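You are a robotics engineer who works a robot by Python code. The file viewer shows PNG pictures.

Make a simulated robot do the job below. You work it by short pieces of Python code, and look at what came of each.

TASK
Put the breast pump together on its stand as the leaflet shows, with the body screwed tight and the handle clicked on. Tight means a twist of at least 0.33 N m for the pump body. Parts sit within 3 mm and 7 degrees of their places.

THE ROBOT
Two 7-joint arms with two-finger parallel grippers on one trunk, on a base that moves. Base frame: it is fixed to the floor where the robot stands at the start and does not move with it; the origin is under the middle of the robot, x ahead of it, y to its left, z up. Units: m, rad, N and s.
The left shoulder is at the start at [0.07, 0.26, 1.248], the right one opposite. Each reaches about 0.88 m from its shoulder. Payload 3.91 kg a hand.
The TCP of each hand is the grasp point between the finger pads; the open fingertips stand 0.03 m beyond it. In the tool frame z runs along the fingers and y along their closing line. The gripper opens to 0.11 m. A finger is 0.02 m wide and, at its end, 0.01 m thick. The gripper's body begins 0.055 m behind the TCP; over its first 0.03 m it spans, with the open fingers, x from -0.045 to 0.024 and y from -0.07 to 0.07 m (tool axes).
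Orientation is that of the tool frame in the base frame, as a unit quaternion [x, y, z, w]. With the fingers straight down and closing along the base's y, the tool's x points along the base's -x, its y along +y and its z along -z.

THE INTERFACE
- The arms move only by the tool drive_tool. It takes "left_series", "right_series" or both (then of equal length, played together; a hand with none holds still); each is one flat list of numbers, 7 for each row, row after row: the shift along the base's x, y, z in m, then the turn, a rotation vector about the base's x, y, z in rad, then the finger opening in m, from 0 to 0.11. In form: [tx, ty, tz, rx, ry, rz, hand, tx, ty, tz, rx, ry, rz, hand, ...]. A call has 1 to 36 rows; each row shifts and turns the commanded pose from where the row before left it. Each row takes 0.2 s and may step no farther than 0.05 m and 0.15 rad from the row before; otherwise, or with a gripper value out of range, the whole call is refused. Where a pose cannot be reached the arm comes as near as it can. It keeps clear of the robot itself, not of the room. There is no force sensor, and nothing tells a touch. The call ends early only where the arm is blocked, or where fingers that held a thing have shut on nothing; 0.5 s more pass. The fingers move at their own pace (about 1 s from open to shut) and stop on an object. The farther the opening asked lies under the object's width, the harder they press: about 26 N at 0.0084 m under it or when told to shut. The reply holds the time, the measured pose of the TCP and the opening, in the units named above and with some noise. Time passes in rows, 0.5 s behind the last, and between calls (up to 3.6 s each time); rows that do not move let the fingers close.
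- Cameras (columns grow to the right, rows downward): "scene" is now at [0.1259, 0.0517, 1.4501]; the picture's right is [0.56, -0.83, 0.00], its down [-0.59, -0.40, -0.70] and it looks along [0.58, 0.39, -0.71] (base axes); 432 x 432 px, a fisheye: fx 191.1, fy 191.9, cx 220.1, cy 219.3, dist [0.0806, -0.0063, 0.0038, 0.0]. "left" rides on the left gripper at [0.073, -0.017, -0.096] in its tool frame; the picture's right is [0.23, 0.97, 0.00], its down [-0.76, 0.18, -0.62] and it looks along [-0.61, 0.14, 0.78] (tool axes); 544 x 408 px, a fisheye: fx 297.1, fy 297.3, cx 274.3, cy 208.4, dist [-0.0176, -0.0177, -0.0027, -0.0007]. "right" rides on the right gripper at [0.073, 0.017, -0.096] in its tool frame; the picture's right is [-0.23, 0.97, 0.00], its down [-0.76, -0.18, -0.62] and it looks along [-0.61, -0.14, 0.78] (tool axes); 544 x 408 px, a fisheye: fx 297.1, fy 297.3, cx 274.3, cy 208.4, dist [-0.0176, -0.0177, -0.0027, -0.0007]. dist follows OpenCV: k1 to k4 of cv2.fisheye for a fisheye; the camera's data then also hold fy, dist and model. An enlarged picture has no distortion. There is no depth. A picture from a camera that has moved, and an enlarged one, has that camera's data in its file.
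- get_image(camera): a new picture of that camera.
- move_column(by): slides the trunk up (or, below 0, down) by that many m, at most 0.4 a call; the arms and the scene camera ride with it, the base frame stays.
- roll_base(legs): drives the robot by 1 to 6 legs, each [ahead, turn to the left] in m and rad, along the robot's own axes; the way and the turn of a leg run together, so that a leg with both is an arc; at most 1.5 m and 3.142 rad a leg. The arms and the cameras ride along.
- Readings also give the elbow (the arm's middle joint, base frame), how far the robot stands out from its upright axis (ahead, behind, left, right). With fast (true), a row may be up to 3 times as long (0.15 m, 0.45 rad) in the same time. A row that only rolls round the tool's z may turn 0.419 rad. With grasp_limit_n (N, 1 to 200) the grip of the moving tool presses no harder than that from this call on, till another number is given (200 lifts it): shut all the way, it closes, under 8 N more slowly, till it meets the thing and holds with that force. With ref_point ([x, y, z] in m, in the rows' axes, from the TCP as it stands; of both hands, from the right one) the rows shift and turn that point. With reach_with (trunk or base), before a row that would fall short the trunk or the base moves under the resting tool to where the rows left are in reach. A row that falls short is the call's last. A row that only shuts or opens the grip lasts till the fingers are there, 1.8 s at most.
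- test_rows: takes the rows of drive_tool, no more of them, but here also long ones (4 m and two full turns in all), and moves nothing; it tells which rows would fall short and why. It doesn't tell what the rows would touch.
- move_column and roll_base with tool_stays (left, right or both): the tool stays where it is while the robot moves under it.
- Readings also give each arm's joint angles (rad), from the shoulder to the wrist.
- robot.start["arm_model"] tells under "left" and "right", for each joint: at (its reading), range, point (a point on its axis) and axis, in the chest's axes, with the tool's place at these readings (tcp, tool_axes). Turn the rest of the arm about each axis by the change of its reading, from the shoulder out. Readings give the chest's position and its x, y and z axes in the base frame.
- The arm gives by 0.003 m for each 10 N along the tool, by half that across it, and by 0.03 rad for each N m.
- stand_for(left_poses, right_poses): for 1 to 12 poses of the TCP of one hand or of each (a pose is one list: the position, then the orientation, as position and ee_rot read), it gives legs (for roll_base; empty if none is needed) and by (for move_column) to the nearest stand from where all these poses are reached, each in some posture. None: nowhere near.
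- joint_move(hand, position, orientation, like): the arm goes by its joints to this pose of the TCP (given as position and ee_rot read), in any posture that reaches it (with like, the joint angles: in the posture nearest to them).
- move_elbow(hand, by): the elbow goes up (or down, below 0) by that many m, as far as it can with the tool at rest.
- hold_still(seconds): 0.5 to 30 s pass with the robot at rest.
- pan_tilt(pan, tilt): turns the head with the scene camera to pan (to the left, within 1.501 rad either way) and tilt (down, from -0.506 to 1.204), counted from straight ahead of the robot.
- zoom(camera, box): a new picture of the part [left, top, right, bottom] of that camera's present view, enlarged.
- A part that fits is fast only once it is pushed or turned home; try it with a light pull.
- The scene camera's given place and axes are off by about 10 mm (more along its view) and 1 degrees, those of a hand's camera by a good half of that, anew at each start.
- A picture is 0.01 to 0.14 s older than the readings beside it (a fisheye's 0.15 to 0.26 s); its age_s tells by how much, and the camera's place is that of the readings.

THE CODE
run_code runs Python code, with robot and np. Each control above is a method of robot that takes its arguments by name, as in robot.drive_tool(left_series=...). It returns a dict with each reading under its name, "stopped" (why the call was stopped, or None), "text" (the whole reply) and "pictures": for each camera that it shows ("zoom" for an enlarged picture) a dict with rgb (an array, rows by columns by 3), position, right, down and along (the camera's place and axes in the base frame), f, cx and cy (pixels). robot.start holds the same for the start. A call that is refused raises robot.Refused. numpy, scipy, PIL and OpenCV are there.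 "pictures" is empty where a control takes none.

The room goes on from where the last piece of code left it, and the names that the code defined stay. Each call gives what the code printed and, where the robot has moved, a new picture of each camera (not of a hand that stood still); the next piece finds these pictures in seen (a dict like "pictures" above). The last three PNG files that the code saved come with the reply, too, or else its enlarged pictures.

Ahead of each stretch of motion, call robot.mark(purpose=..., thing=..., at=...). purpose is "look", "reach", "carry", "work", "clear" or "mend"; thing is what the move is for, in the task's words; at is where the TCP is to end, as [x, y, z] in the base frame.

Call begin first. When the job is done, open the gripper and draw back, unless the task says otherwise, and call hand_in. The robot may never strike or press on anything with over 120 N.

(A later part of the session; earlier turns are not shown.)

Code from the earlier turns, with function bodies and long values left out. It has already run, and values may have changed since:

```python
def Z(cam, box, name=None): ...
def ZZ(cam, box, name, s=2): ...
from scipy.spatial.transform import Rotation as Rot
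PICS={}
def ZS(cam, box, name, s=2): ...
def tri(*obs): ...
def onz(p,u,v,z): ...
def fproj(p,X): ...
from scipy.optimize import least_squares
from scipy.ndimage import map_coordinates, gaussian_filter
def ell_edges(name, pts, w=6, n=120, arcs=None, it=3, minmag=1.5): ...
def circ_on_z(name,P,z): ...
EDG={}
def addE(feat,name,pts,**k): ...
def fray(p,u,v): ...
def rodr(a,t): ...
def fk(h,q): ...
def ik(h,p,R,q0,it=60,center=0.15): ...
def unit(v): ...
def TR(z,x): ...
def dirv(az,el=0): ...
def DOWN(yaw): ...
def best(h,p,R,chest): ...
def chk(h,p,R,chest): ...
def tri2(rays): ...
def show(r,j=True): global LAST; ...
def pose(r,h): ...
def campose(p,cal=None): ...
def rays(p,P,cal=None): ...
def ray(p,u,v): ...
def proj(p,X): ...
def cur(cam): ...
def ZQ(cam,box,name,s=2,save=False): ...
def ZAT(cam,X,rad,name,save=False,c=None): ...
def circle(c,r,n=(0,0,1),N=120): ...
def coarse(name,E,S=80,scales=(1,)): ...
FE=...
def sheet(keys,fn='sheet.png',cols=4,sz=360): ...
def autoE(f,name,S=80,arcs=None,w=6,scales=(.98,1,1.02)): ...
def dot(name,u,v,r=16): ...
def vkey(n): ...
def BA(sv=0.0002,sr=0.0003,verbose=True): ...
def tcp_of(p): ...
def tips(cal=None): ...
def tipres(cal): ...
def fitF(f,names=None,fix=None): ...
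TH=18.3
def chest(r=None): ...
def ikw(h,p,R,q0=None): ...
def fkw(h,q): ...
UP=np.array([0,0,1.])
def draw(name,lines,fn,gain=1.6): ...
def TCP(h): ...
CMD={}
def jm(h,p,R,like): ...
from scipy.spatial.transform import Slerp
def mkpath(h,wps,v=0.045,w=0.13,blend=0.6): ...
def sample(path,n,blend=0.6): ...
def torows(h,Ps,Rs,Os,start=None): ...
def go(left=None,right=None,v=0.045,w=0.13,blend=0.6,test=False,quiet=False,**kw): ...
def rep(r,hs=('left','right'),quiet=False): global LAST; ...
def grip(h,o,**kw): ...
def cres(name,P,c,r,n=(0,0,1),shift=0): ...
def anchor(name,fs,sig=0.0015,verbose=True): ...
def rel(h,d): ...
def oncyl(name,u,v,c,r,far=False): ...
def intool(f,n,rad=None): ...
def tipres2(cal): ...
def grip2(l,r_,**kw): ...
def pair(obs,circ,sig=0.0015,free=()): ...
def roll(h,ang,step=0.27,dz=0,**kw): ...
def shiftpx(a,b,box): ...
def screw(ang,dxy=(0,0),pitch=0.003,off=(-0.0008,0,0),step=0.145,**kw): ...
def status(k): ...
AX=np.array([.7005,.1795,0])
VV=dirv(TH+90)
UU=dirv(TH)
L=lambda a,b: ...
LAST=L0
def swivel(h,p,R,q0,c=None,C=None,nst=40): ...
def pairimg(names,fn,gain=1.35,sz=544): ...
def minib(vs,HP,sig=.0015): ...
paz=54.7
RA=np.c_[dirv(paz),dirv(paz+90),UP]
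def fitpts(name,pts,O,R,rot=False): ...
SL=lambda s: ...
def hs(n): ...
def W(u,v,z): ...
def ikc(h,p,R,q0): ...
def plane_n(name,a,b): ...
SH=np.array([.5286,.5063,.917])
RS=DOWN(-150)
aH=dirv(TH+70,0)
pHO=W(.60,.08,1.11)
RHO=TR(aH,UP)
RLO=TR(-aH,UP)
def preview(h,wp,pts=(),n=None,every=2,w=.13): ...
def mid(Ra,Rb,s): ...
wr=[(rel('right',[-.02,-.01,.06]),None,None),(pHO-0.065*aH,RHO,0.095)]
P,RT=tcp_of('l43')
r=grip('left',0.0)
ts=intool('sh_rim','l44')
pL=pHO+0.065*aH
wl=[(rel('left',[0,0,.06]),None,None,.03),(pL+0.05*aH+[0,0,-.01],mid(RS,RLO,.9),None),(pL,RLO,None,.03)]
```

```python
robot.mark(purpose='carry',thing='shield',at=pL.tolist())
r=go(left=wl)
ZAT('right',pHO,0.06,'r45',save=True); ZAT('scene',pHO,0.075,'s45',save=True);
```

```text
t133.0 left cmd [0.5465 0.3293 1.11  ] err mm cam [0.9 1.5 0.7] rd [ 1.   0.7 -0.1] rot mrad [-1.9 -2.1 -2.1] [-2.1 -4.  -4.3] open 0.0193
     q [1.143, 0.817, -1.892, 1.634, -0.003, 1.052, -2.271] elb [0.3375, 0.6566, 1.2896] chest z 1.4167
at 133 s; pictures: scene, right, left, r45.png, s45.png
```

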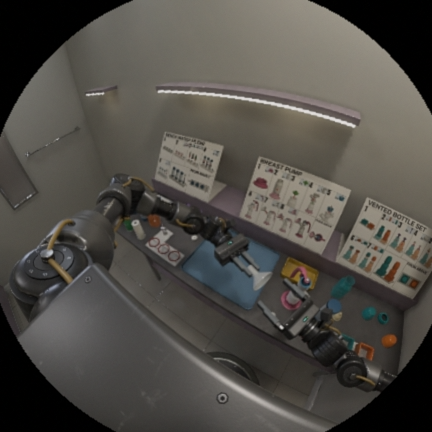

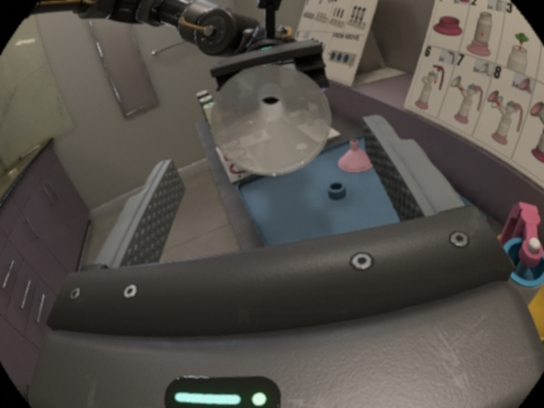

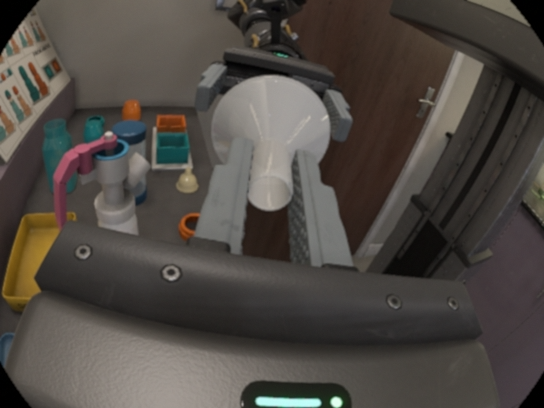

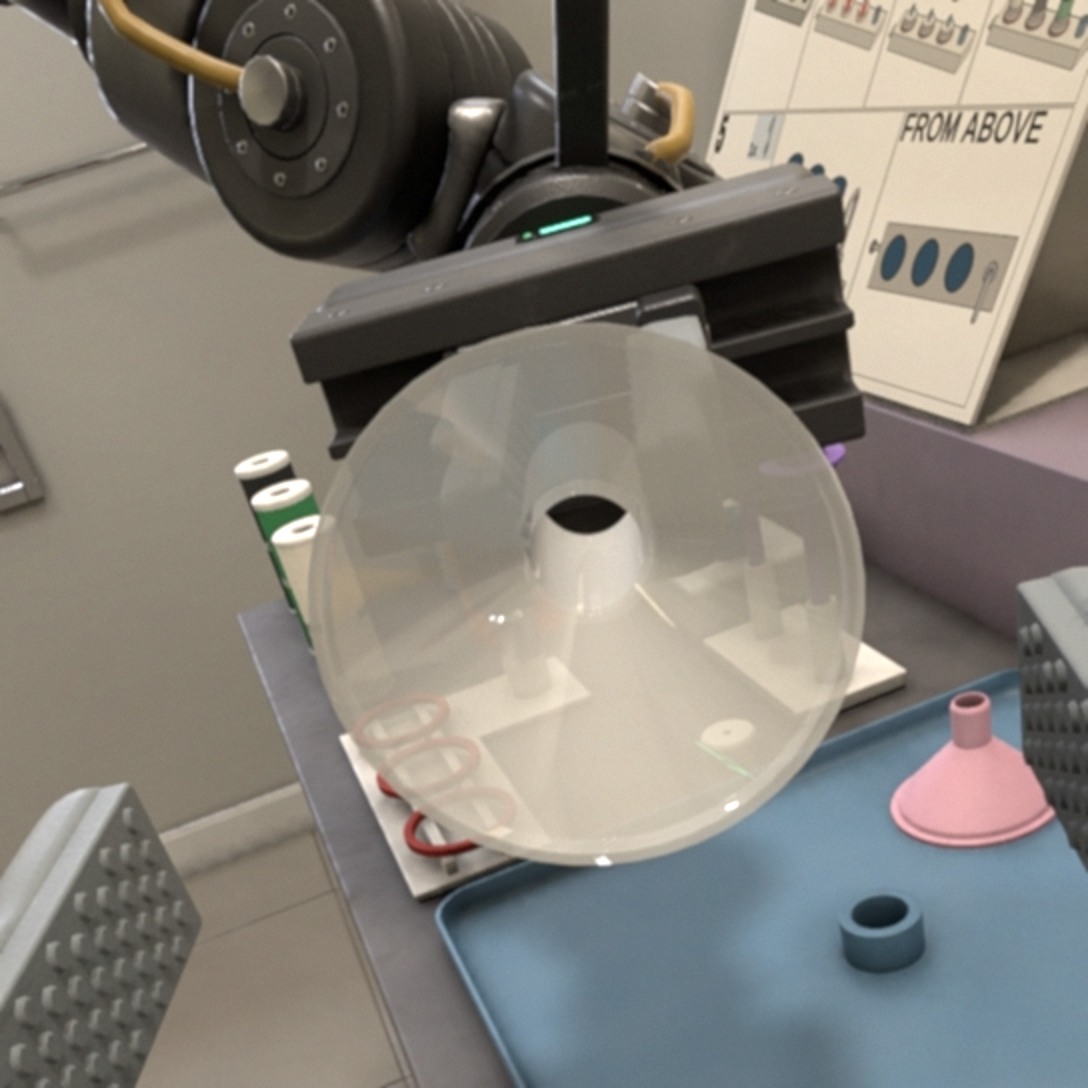

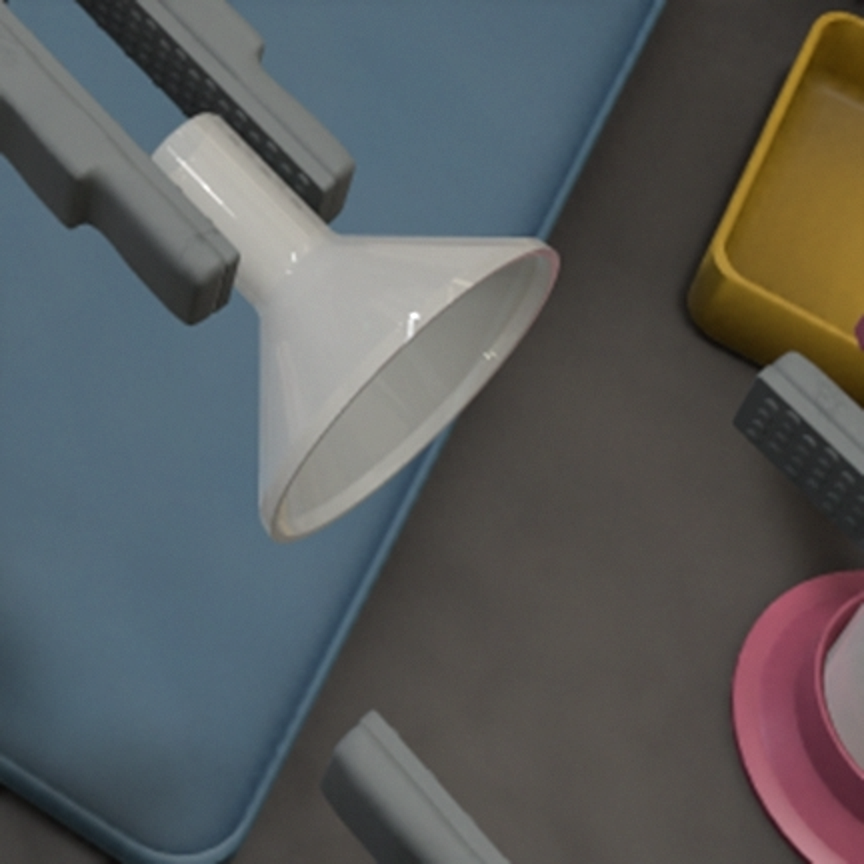

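```python
def ringtool(name,P,rad,n=None,c0_=(0,0,.04),freen=False):
    Pt,R=tcp_of(name); P=np.array(P,float); n0=R[:,2] if n is None else n
    f=lambda x:np.r_[cres(name,P,Pt+R@x[:3],rad,n0+R@[x[3],x[4],0])*1000,x[3:]*(0.01 if freen else 1000)]
    s=least_squares(f,np.r_[c0_,0,0],x_scale=[.001]*3+[.01]*2); print(name,'ring in tool mm',(s.x[:3]*1000).round(2),'tilt deg',np.degrees(s.x[3:]).round(1),'rms %.2f'%np.sqrt((s.fun**2).mean())); return s.x
E=addE('shr','r45',[(308,600),(380,415),(580,322),(780,390),(866,590),(790,785),(600,864),(400,795)],w=4)
x=ringtool('r45',E,.0368); ringtool('r45',E,.0368,freen=True)
Pl,Rl=TCP('left'); Pr,Rr=TCP('right'); print(Rr.T@(Pl+Rl@[-.0005,0,.0655]-Pr)*1000, Rr.T@Rl[:,2])
d=x[:3]-[0,0,.020]
robot.mark(purpose='reach',thing='shield',at=rel('right',RHO@d).tolist())
r=go(right=[(rel('right',RHO@[d[0],d[1],.018]),None,0.086,.015),(rel('right',RHO@d),None,None,.012)],quiet=True)
RB_=[170,70,370,270]; ZQ('right',RB_,'r46',save=True)
Pr,Rr=tcp_of('r46'); E=addE('shr','r46',coarse('r46',proj('r46',circle(Pr+Rr@[0,0,.02],.0368,Rr[:,2])),40,(.98,1,1.02)),w=5); x=ringtool('r46',E,.0368); ZAT('scene',pHO,0.06,'s46',save=True); sheet([('shr','r46')],cols=1)
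```

```text
r45 ring in tool mm [ 0.04  1.21 67.83] tilt deg [-0. -0.] rms 0.08
r45 ring in tool mm [-0.02  1.27 68.06] tilt deg [-0.3 -0.7] rms 0.04
[ 1.7936 -1.1464 66.2121] [-0.002   0.0042 -1.    ]
t134.4 right cmd [0.5452 0.2471 1.11  ] err mm cam [-1.3  0.8 -3.4] rd [-1.3  0.5 -0.5] rot mrad [-3.4 -0.1 -4.4] [-4.   0.1 -6.3] open 0.0864
r46 ring in tool mm [ 0.28  2.72 21.26] tilt deg [-0. -0.] rms 0.08
at 134 s; pictures: scene, right, left, r46.png, s46.png, sheet.png
```

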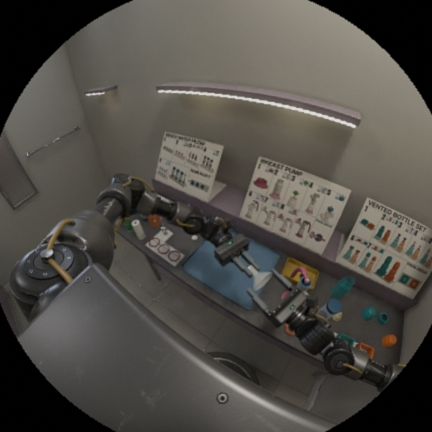

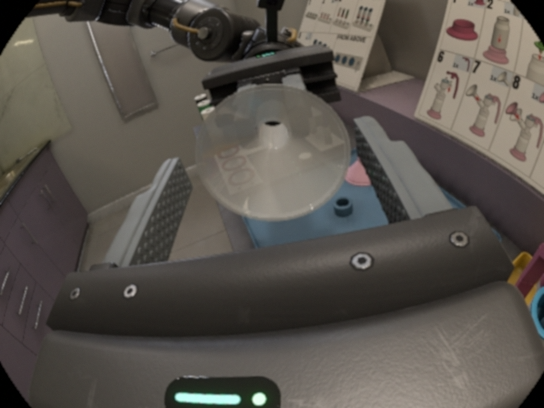

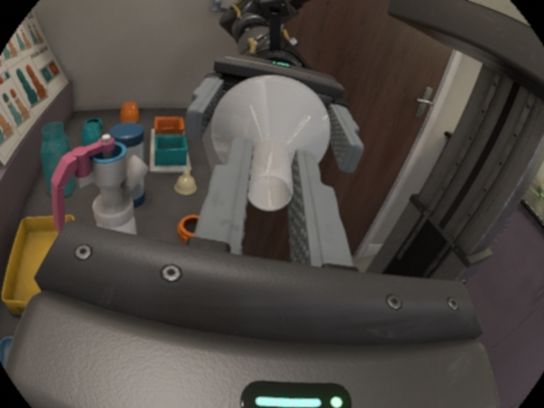

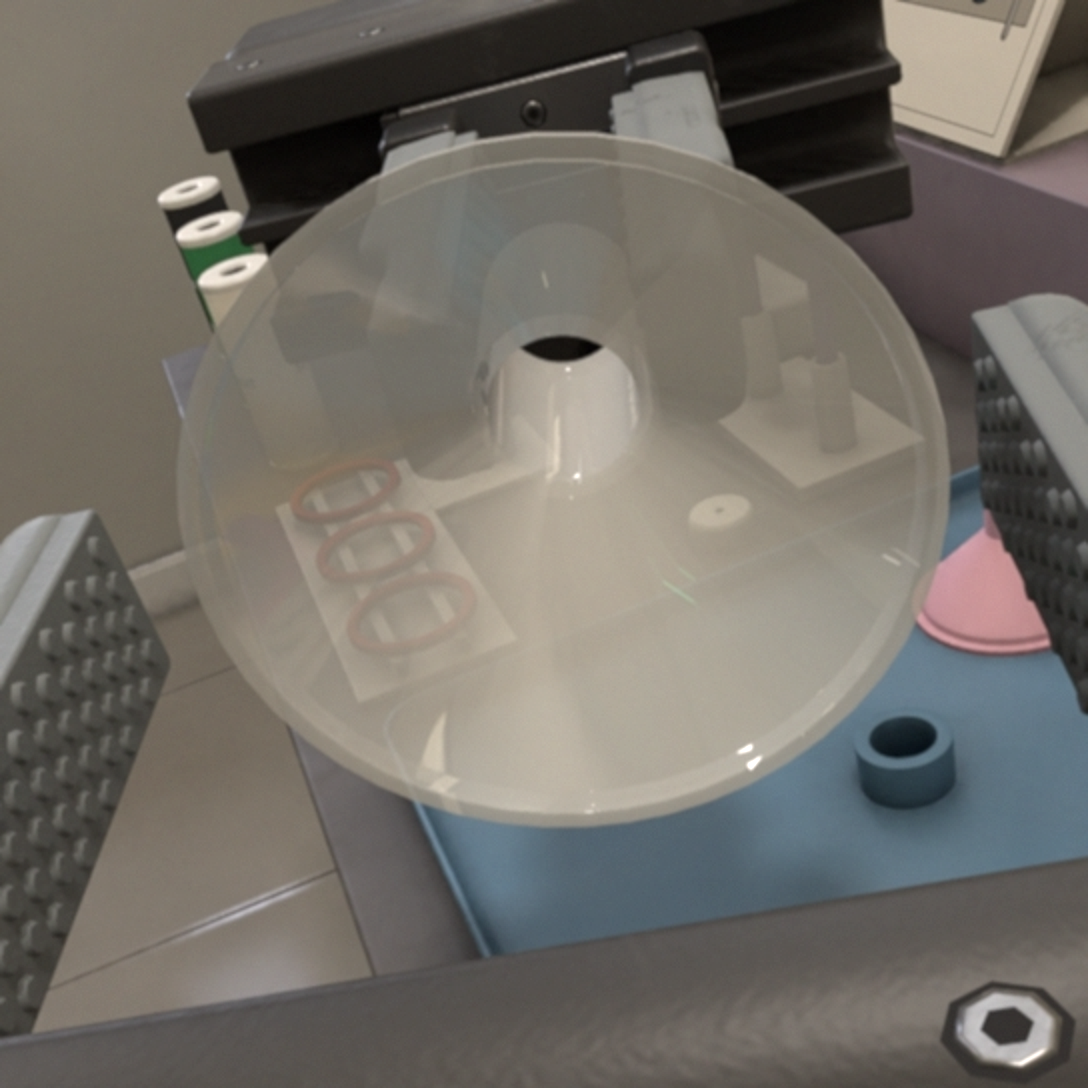

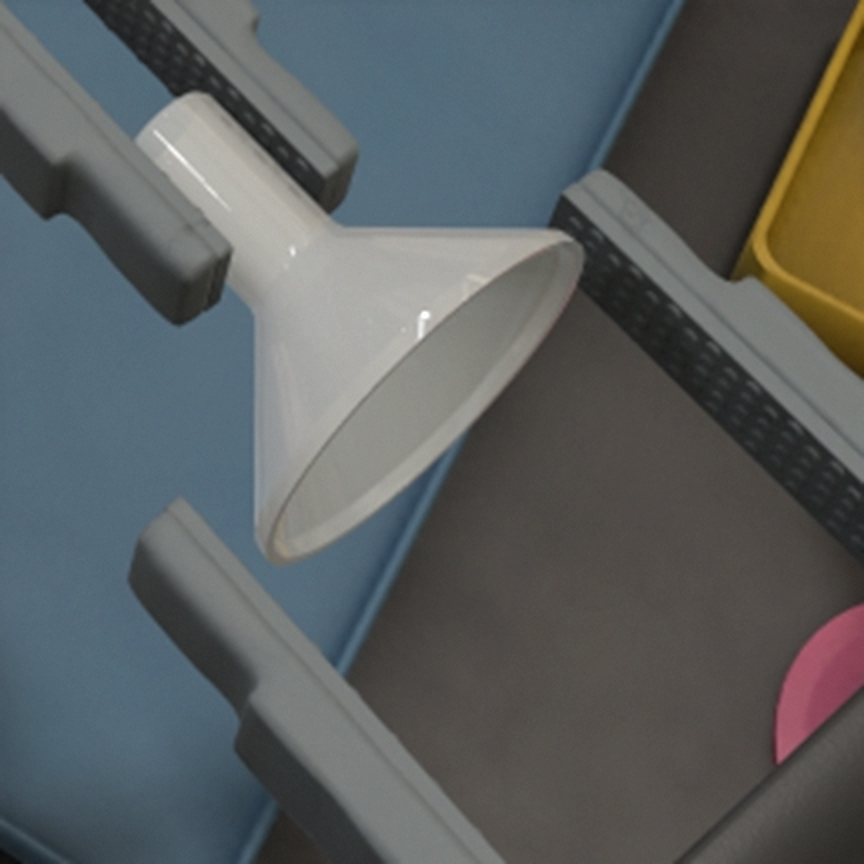

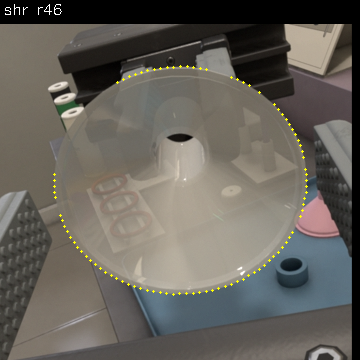

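```python
r=go(right=[(rel('right',RHO@[0,.0022,0]),None,0.0,.002)],blend=.3,quiet=True)
def inhand(n,rad=.0368,z=.021,save=False):
    ZQ('right',RB_,n,save=save); Pr,Rr=tcp_of(n); E=addE('shr',n,coarse(n,proj(n,circle(Pr+Rr@[0,0,z],rad,Rr[:,2])),40,(.98,1,1.02)),w=6); ringtool(n,E,rad,freen=True); return ringtool(n,E,rad)
inhand('r47')
assert .068<r['right_opening']<.075
r=grip('left',0.04)
x=inhand('r48',save=True); ZAT('scene',pHO+.02*aH,0.06,'s48',save=True);
```

```text
t135.5 right cmd [0.5474 0.2471 1.11  ] err mm cam [-0.6  1.  -2.2] rd [-2.1 -0.2 -2.2] rot mrad [-0.5 -0.9 -1.3] [-2.   0.  -0.3] open 0.0714
r47 ring in tool mm [ 0.21 -0.12 18.62] tilt deg [-0.5 -0.5] rms 0.04
r47 ring in tool mm [ 0.26 -0.17 18.33] tilt deg [-0. -0.] rms 0.08
t136.3 left cmd [0.5465 0.3293 1.11  ] err mm cam [ 3.   2.1 -0.7] rd [1.8 1.9 0.4] rot mrad [ 1.1 -1.7  2.2] [-1.  -3.   2.7] open 0.0396
r48 ring in tool mm [ 0.24 -0.14 18.71] tilt deg [-0.7 -0.4] rms 0.06
r48 ring in tool mm [ 0.38 -0.13 18.24] tilt deg [-0. -0.] rms 0.11
at 136 s; pictures: scene, right, left, r48.png, s48.png
```

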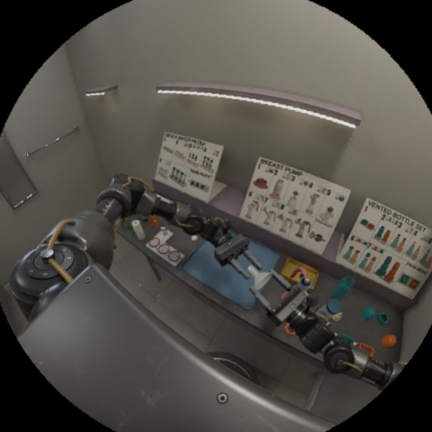

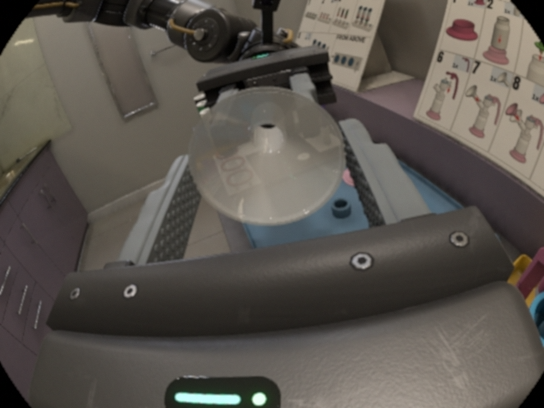

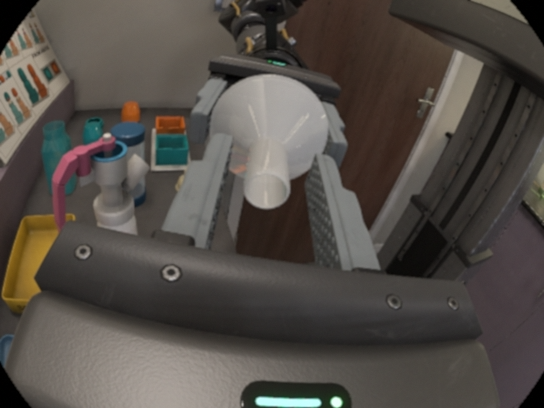

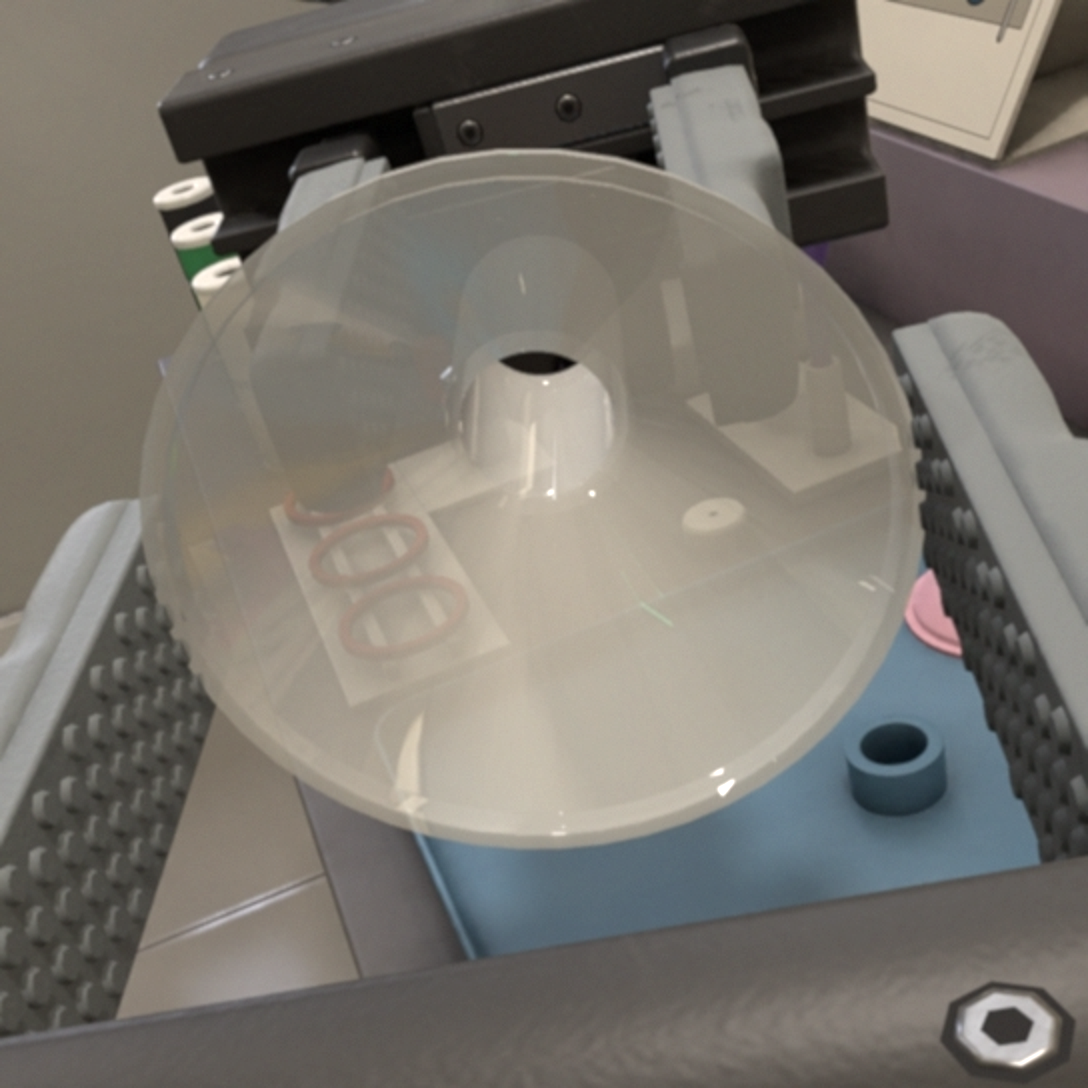

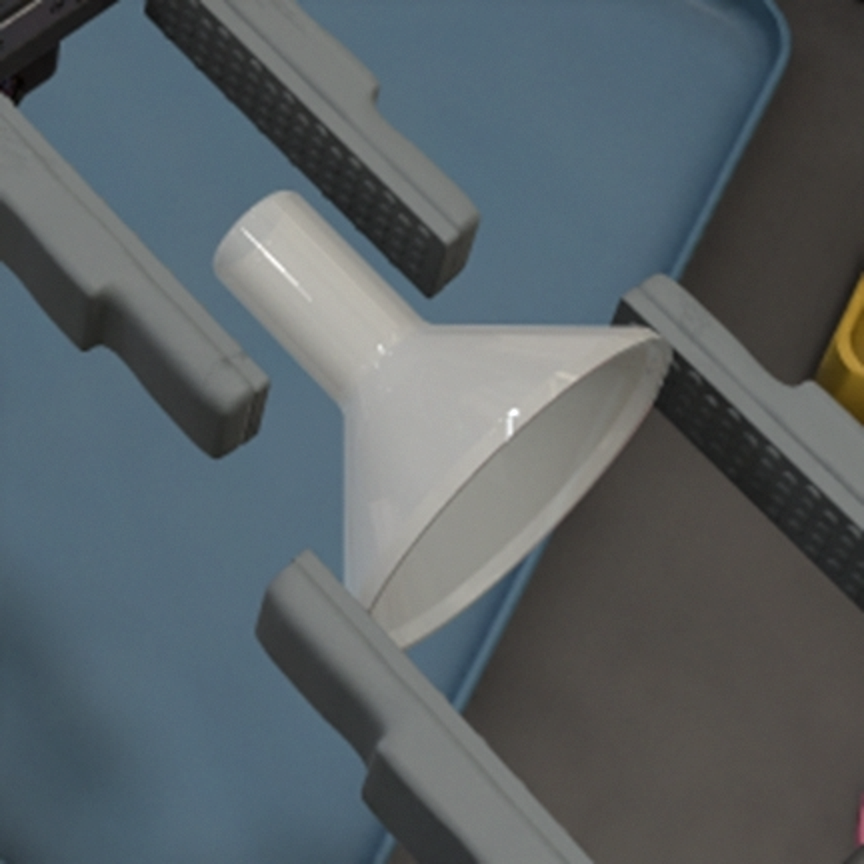

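```python
ZAT('scene',AX+[0,0,1.0],0.06,'s49'); ZAT('left',AX+[0,0,1.0],0.06,'l49')
FE['dtop']=np.array([.7001,.1806,1.0255,.0213]); aI=dirv(paz,-35)
obs={('d','r42'):[(133,485),(160,415),(225,362),(440,299),(520,316),(559,380),(520,455),(400,530),(270,560),(170,538)],
('p','r42'):[(382,930),(415,840),(500,802),(600,838),(652,945),(620,1045),(540,1087),(425,1045)],
('d','s40'):[(344,268),(358,234),(385,221),(485,265),(505,310),(480,348),(440,355),(375,322)],
('p','s40'):[(407,485),(425,455),(460,444),(490,460),(496,485),(475,517),(440,527),(415,512)],
('p','l41'):[(293,662),(320,750),(400,835),(500,898),(580,916),(630,908)],
('d','l40'):[(318,745),(345,780),(440,802),(540,790),(620,752),(650,715)]}
C=pair(obs,{'d':[FE['dtop'][:3],.0213],'p':[np.array([.674,.142,.994]),.013,aI]},free=('p',))
d=C['d']-C['p']; print(np.degrees(np.arctan2(d[1],d[0])),np.hypot(*d[:2]),d[2])
AX=np.r_[C['d'][:2],0]; PORT=C['p'].copy()
RL=TR(dirv(-40,-5),UP); pLh=AX+[0,0,.948]-0.012*RL[:,2]
RI=TR(aI,UP); pI=PORT-(.081+.016)*aI
wl=[(rel('left',0.035*aH),None,0.075,.02),(pLh-0.075*RL[:,2]+[0,0,.005],RL,None),(pLh,None,None,.018)]
wr=[(rel('right',-0.02*aH),None,None,.012),(pI-0.02*aI,RI,None),(pI,None,None,.005)]
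preview('left',wl,[[0,-.05,.03],[0,.05,.03]]); preview('right',wr,[[0,0,.081]]); go(left=wl,right=wr,test=True)
```

```text
{'d': array([0.6982, 0.1809, 1.0258]), 'p': array([0.6719, 0.1438, 0.9956])} radii [0.013] rms 0.26 shifts {'l40': array([ 0.5, -0.9,  0.4]), 'l41': array([-0.2,  0.2,  0.8]), 'r42': array([-1.8,  0.4,  0.1]), 's40': array([ 1.1,  0.3, -1.8])}
54.74920735899348 0.045429886621533286 0.03021827432978541
[0.547 0.337 1.11 ] [[0.596, 0.305, 1.11], [0.496, 0.308, 1.11]] [ 1.14  0.83 -1.9   1.63 -0.01  1.07 -2.27] m0.67 e0.000 elb u0.53 v0.52 z1.29
[0.553 0.353 1.099] [[0.604, 0.325, 1.099], [0.504, 0.322, 1.099]] [ 1.11  0.85 -1.87  1.59  0.02  1.07 -2.26] m0.69 e0.000 elb u0.52 v0.52 z1.29
[0.576 0.322 1.06 ] [[0.632, 0.306, 1.059], [0.535, 0.28, 1.06]] [ 0.95  0.82 -1.79  1.62  0.14  0.79 -2.25] m0.75 e0.000 elb u0.50 v0.51 z1.25
[0.599 0.287 1.019] [[0.657, 0.286, 1.017], [0.57, 0.236, 1.018]] [ 0.79  0.73 -1.74  1.62  0.28  0.5  -2.28] m0.72 e0.000 elb u0.49 v0.49 z1.20
[0.622 0.252 0.979] [[0.679, 0.265, 0.976], [0.606, 0.196, 0.977]] [ 0.64  0.61 -1.68  1.57  0.43  0.25 -2.34] m0.66 e0.000 elb u0.47 v0.45 z1.15
[0.647 0.224 0.958] [[0.702, 0.243, 0.955], [0.637, 0.167, 0.955]] [ 0.59  0.49 -1.65  1.48  0.48  0.16 -2.37] m0.63 e0.000 elb u0.47 v0.41 z1.13
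[0.673 0.202 0.952] [[0.728, 0.221, 0.95], [0.663, 0.145, 0.95]] [ 0.6   0.4  -1.64  1.38  0.46  0.16 -2.35] m0.65 e0.000 elb u0.48 v0.38 z1.12
[0.689 0.189 0.949] [[0.744, 0.208, 0.946], [0.68, 0.131, 0.946]] [ 0.61  0.34 -1.63  1.31  0.45  0.17 -2.33] m0.67 e0.000 elb u0.49 v0.36 z1.12
[0.547 0.242 1.11 ] [[0.55, 0.323, 1.11]] [ 0.68  0.52 -1.63  2.01  0.33 -0.13 -2.49] m0.51 e0.000 elb u0.49 v-0.42 z1.15
[0.553 0.213 1.106] [[0.56, 0.294, 1.101]] [ 0.66  0.59 -1.64  2.08  0.34 -0.2  -2.5 ] m0.43 e0.000 elb u0.48 v-0.45 z1.16
[0.573 0.166 1.092] [[0.592, 0.242, 1.073]] [ 0.63  0.7  -1.63  2.21  0.38 -0.45 -2.5 ] m0.30 e0.000 elb u0.46 v-0.48 z1.17
[0.594 0.117 1.078] [[0.624, 0.185, 1.045]] [ 0.62  0.78 -1.61  2.31  0.41 -0.7  -2.48] m0.21 e0.000 elb u0.44 v-0.51 z1.18
[0.614 0.074 1.064] [[0.651, 0.13, 1.02]] [ 0.62  0.83 -1.61  2.36  0.42 -0.93 -2.44] m0.15 e0.000 elb u0.44 v-0.52 z1.19
[0.621 0.072 1.058] [[0.659, 0.126, 1.011]] [ 0.64  0.83 -1.61  2.34  0.4  -0.96 -2.4 ] m0.17 e0.000 elb u0.44 v-0.52 z1.19
[0.625 0.078 1.052] [[0.663, 0.132, 1.006]] [ 0.66  0.81 -1.62  2.31  0.38 -0.95 -2.37] m0.20 e0.000 elb u0.45 v-0.52 z1.19
[0.626 0.079 1.051] [[0.664, 0.133, 1.005]] [ 0.66  0.81 -1.62  2.31  0.38 -0.95 -2.37] m0.21 e0.000 elb u0.45 v-0.52 z1.19
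15 rows: every row is in reach
at 136 s; pictures: scene, 567_zoom.png, 569_zoom.png
```

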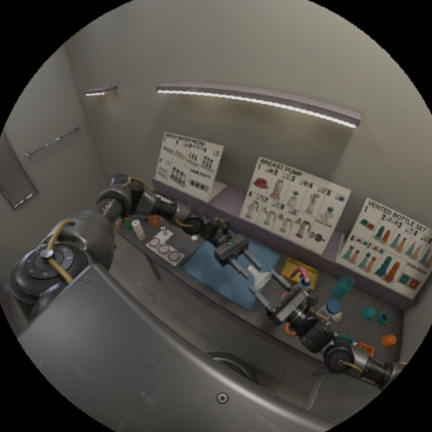

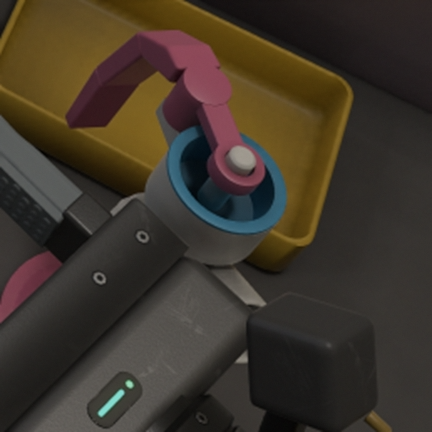

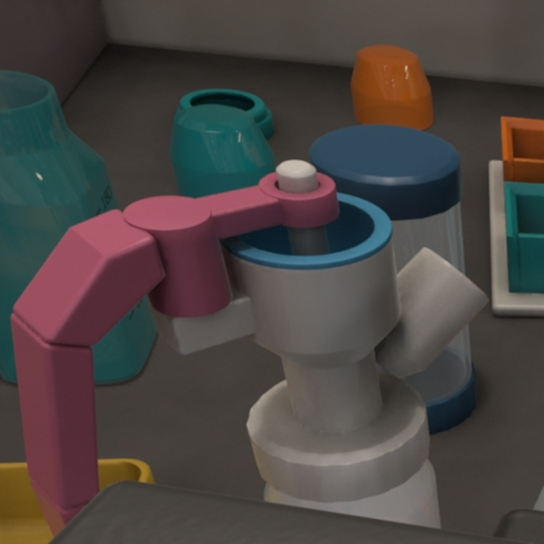

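```python
pLh=AX+[0,0,.947]-0.012*RL[:,2]
wl=[(rel('left',0.035*aH),None,0.072,.02),(pLh-0.075*RL[:,2]+[0,0,.005],RL,None),(pLh,None,None,.016)]
wr=[(rel('right',-0.02*aH),None,None,.012),(pI-0.012*aI+[0,0,.004],RI,None,.03),(pI,None,None,.003)]
robot.mark(purpose='carry',thing='shield',at=(PORT-.058*aI).tolist())
r=go(left=wl,right=wr); print(np.array(r['right_elbow'])@VV, r['stands out'])
ZAT('left',AX+[0,0,.965],0.06,'l50',save=True); ZAT('scene',PORT,0.06,'s50',save=True); ZAT('right',PORT,0.07,'r50',save=True);
```

```text
t139.8 left cmd [0.689  0.1886 0.948 ] err mm cam [ 1.8  0.9 -0.3] rd [1.6 2.2 0.2] rot mrad [-0.3 -4.7 -2.9] [ 1.  -4.8 -2.8] open 0.0717
     q [0.609, 0.339, -1.618, 1.292, 0.449, 0.187, -2.339] elb [0.3503, 0.4901, 1.1155] chest z 1.4185
t139.8 right cmd [0.626  0.079  1.0512] err mm cam [-0.4  0.9 -2.4] rd [-2.3  0.4 -0.7] rot mrad [ 0.7 -0.3  0. ] [ 0.   0.4 -1. ] open 0.0714
     q [0.648, 0.81, -1.611, 2.306, 0.379, -0.944, -2.375] elb [0.5866, -0.3497, 1.193] chest z 1.4185
-0.5162020642018534 [0.566, 0.284, 0.427, 0.58]
at 140 s; pictures: scene, right, left, l50.png, s50.png, r50.png
```

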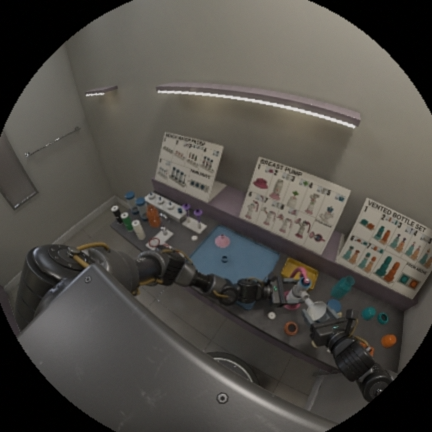

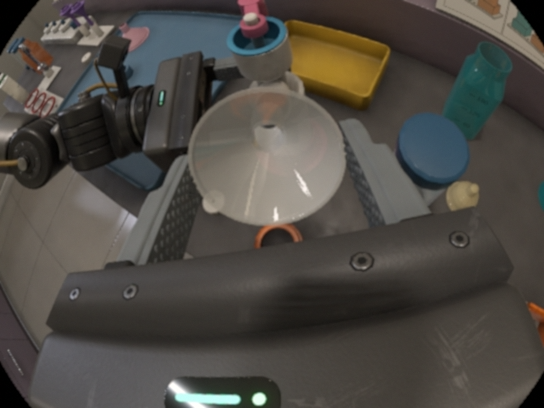

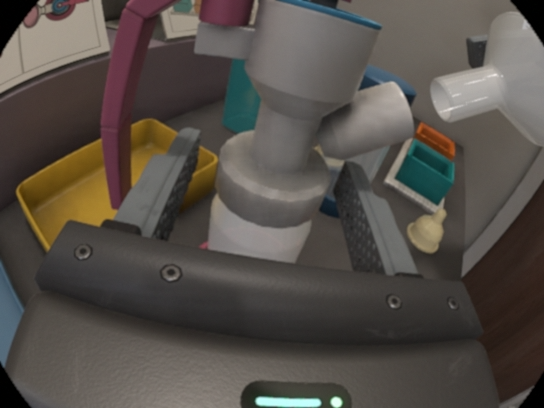

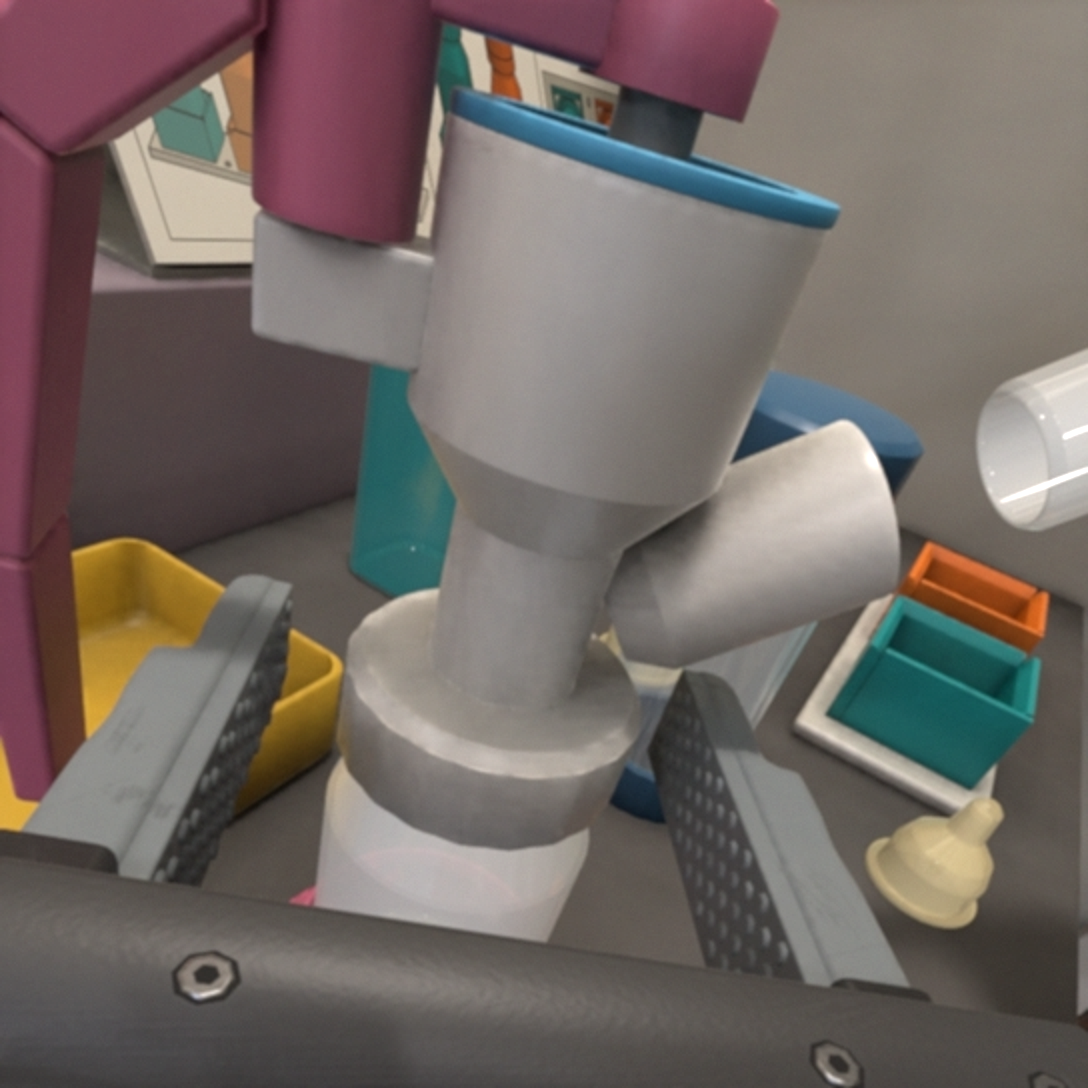

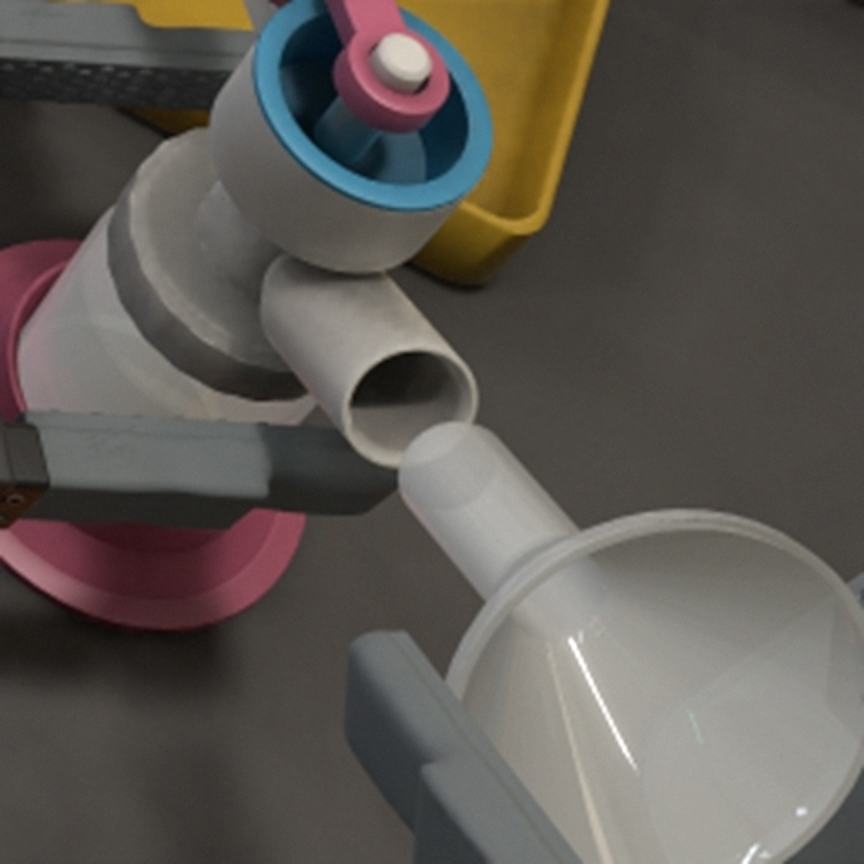

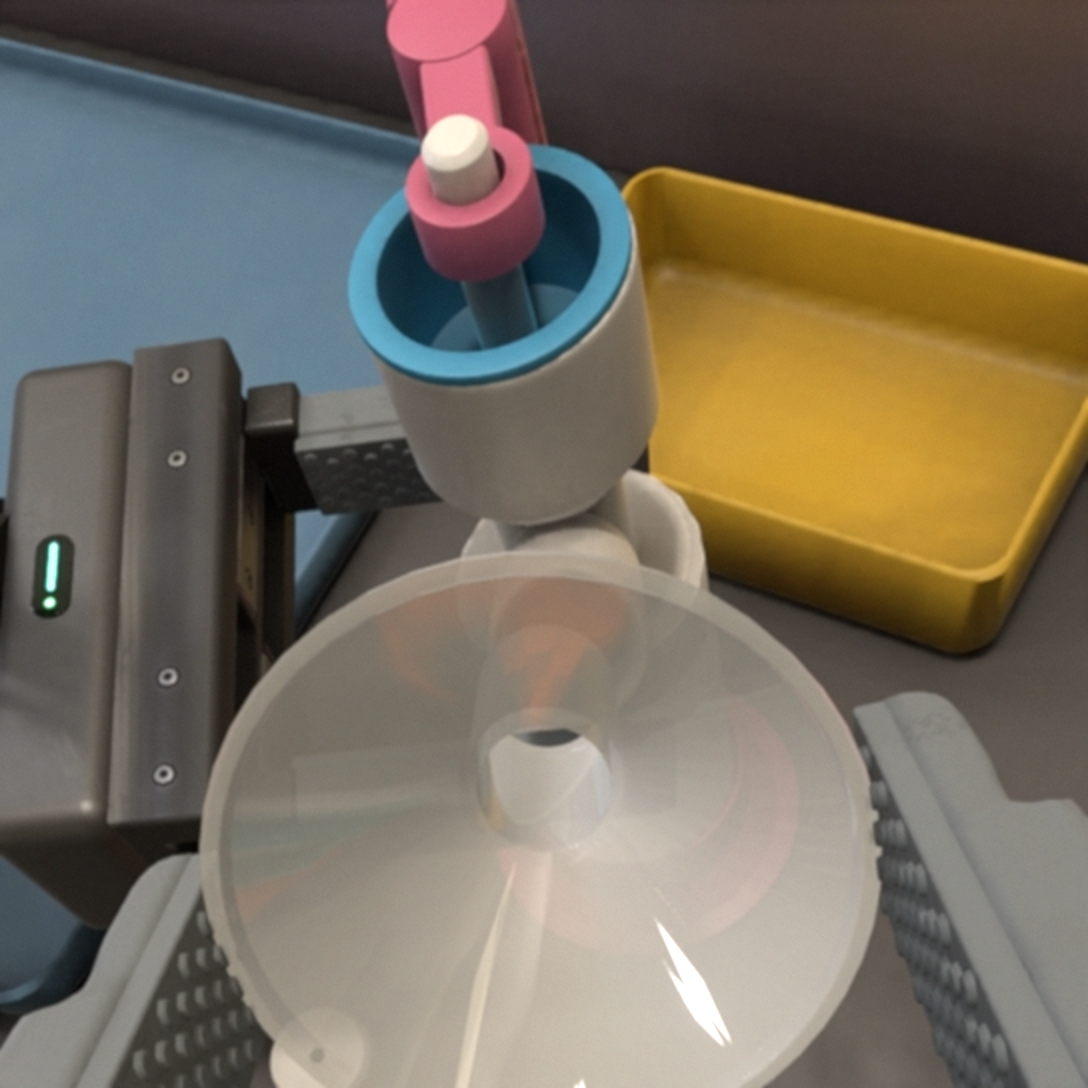

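```python
x=ringtool('l50',[(340,735),(360,788),(410,823),(470,844),(530,848),(585,828),(612,795)],.0254,UP,(-.008,0,.012))
x2=ringtool('l50',[(355,645),(385,607),(435,589),(375,700),(450,742),(530,757),(600,745),(632,705),(610,655)],.023,UP,(.01,0,.012))
dy=(x[1]+x2[1])/2
r=go(left=[(rel('left',RL@[0,dy,0]),None,0.0,.002)],blend=.3,quiet=True)
LB=[330,30,530,190]; ZQ('left',LB,'l51',save=True); ZAT('scene',PORT-.015*aI,0.05,'s51',save=True); x=inhand('r51',z=.0185)
```

```text
l50 ring in tool mm [-6.53  0.99 16.16] tilt deg [ 0. -0.] rms 0.18
l50 ring in tool mm [11.72 -0.35 12.73] tilt deg [ 0. -0.] rms 0.30
t141.0 left cmd [0.6888 0.1883 0.948 ] err mm cam [ 1.4  1.7 -1.3] rd [1.1 1.5 0.6] rot mrad [-0.4 -7.8 -1.9] [-1.7 -8.4 -1. ] open 0.0502
r51 ring in tool mm [ 0.22 -0.13 18.6 ] tilt deg [-0.4 -0.4] rms 0.04
r51 ring in tool mm [ 0.3  -0.15 18.31] tilt deg [-0. -0.] rms 0.08
at 141 s; pictures: scene, left, l51.png, s51.png
```

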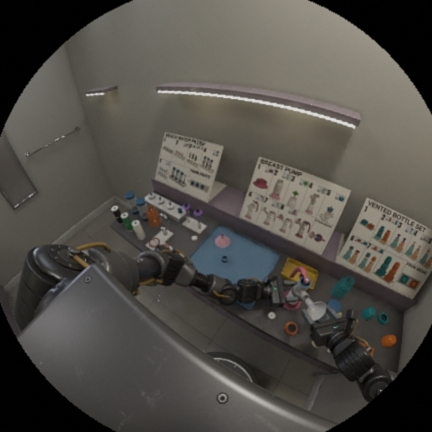

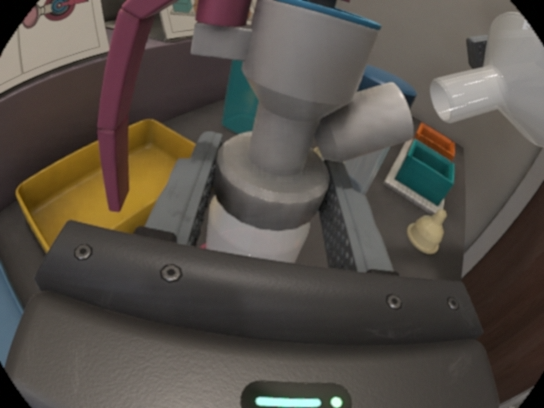

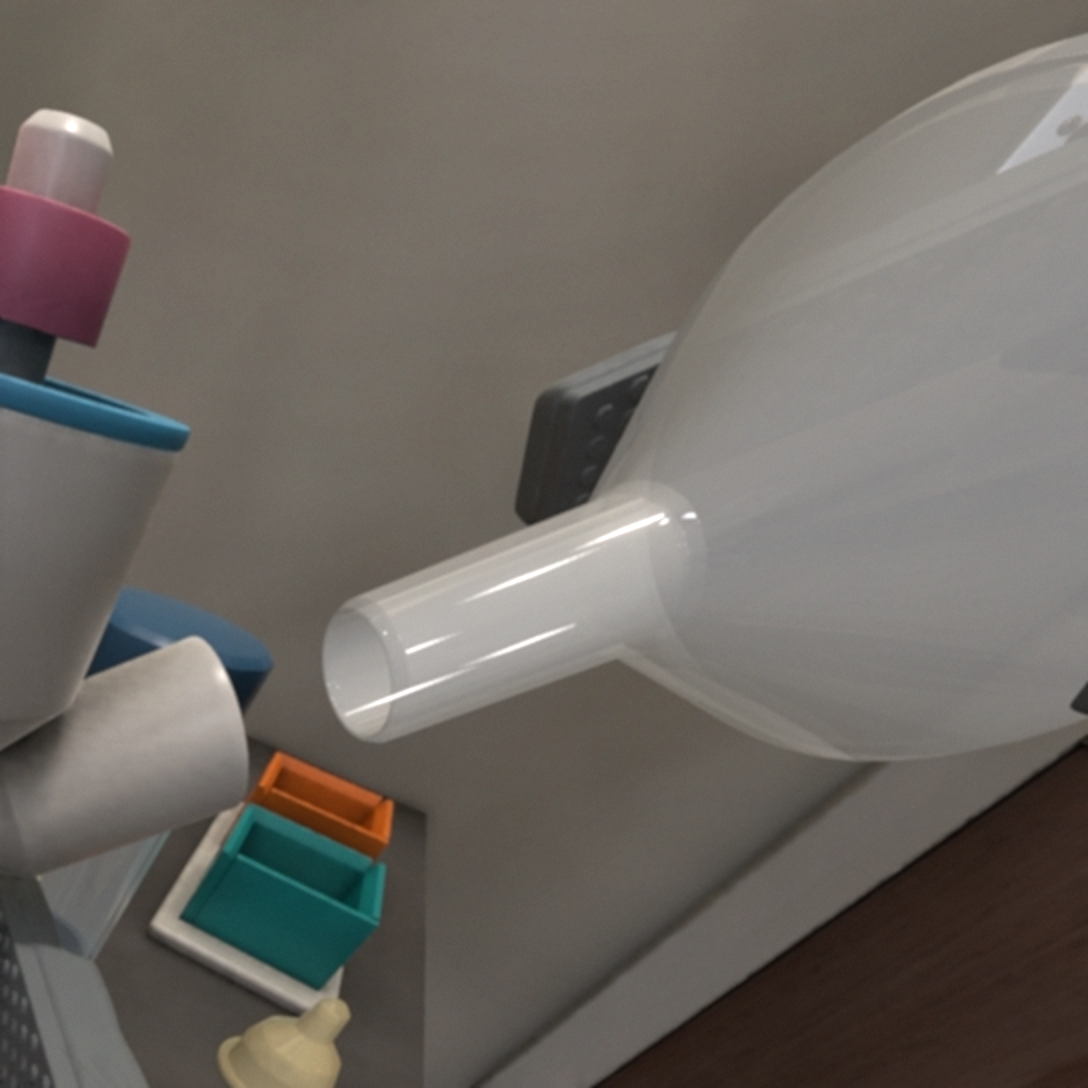

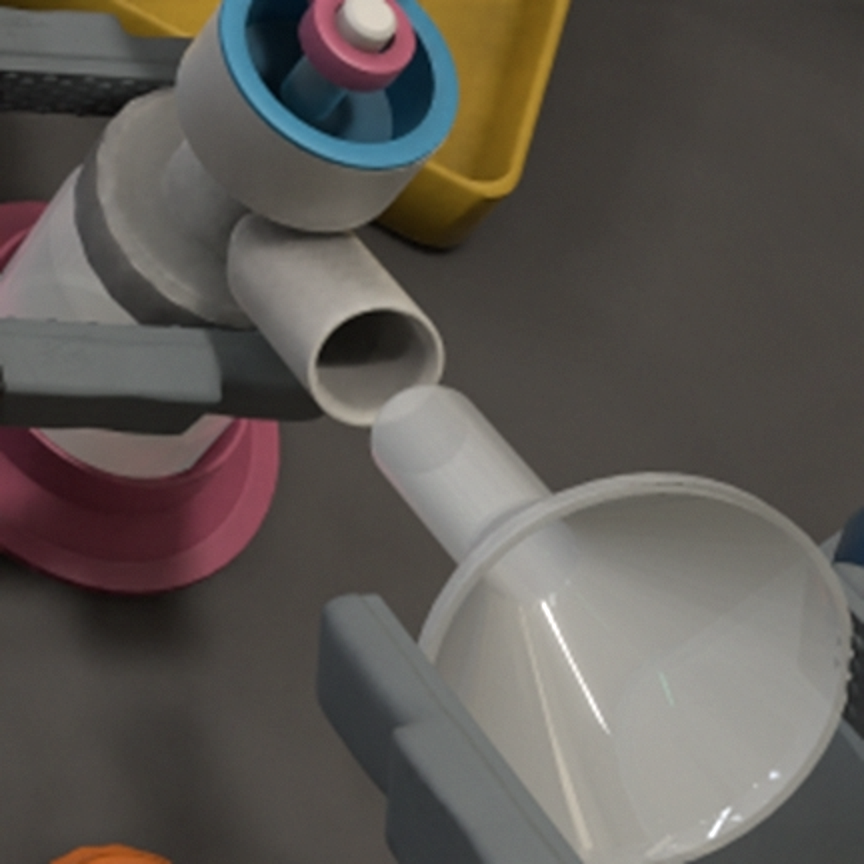

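```python
def edge_line(name,a,b,w=5):
    img=PICS[name]['rgb'].astype(float); a=np.array(a,float);b=np.array(b,float); t=unit(b-a); n=np.array([-t[1],t[0]]); s=np.arange(-w,w+.01,.25); L=np.linspace(0,1,25); off=[]
    for l in L:
        pr=0
        for k in (-1.5,0,1.5):
            q=a+l*(b-a)+k*t+s[:,None]*n; pr=pr+np.stack([map_coordinates(img[...,c],[q[:,1],q[:,0]],order=1) for c in range(3)],-1)
        off.append(s[np.linalg.norm(gaussian_filter(np.gradient(pr,axis=0),(4,0),mode='nearest'),axis=1).argmax()])
    f=least_squares(lambda x:x[0]+x[1]*L-np.array(off),[np.median(off),0],loss='cauchy',f_scale=.4).x
    return a+n*f[0],b+n*(f[0]+f[1])
def cyl_axis(views):
    N=[];D=[];half=[]
    for name,(l1,l2) in views.items():
        n1=plane_n(name,*edge_line(name,*l1)); n2=plane_n(name,*edge_line(name,*l2)); n2*=np.sign(n1@n2); n=unit(n1+n2); N.append(n); D.append(n@campose(name)[0]); half.append((name,n1))
    d=unit(np.cross(*N)); d*=np.sign(d@aI); X=np.linalg.solve(np.array(N+[aI]),D+[aI@PORT])
    print('dir az %.1f el %.1f'%(np.degrees(np.arctan2(d[1],d[0])),np.degrees(np.arcsin(d[2]))),'radii',[round(abs(n1@(X-campose(nm)[0]))*1000,2) for nm,n1 in half]); return X,d
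Xp,dp=cyl_axis({'l51':(((92,676),(178,641)),((50,872),(228,810))),'s51':(((366,245),(423,316)),((242,308),(308,393)))})
Xs,ds=cyl_axis({'l51':(((380,588),(585,502)),((402,735),(605,661))),'s51':(((464,396),(543,484)),((380,467),(450,556)))})
Xs_tip=Xs-ds*0.016; print(RI.T@(Xs-Xp)*1000, RI.T@(Xs_tip-Xp)*1000)
C=pair({('p','s51'):[(308,370),(322,330),(380,307),(430,325),(444,355),(438,380),(365,424),(325,410)],('p','l51'):[(200,637),(220,665),(240,715),(249,770),(244,798)],
('t','l51'):[(322,655),(330,618),(352,603),(380,632),(393,680),(388,730),(368,740),(337,710)],('t','s51'):[(373,432),(385,402),(425,384),(455,392),(467,425),(450,460),(410,471)]},{'p':[PORT,.013,aI],'t':[PORT-.016*aI,.0095,aI]},free=('t',))
print(RI.T@(C['t']-C['p'])*1000)
```

```text
dir az 54.9 el -34.2 radii [np.float64(13.05), np.float64(13.01)]
dir az 54.9 el -35.3 radii [np.float64(10.18), np.float64(10.17)]
[ 0.4698 -2.2836 -0.    ] [  0.5519  -2.2352 -15.9997]
{'p': array([0.6691, 0.1481, 0.9997]), 't': array([0.6625, 0.1367, 1.0049])} radii [0.009] rms 0.69 shifts {'l51': array([ 1.1, -3.4, -0.7]), 's51': array([-1.1,  3.4,  0.7])}
[ -3.3701   1.1904 -13.7592]
at 141 s; pictures: none, as the robot has not moved
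```

```python
tip=CMD['right'][0]+.081*aI; Rc=Rot.from_rotvec(RI[:,1]*0.010).as_matrix(); print(Rc@aI-aI)
p_=tip+Rc@(CMD['right'][0]-tip)+RI@[-.0005,.0023,0]
r=go(right=[(p_+.004*aI,Rc@CMD['right'][1],None,.004),(p_+.013*aI,None,None,.004)])
ZQ('left',LB,'l52',save=True); ZAT('scene',PORT-.015*aI,0.05,'s52',save=True);
```

```text
[0.0033 0.0046 0.0082]
t142.5 right cmd [0.6336 0.0857 1.0427] err mm cam [-0.  -0.2 -1.2] rd [-1.  -0.6 -1.1] rot mrad [-0.1  0.3 -2. ] [-0.   0.3 -1. ] open 0.0714
     q [0.654, 0.794, -1.611, 2.257, 0.361, -0.909, -2.351] elb [0.5856, -0.3464, 1.1898] chest z 1.4185
at 142 s; pictures: scene, right, l52.png, s52.png
```

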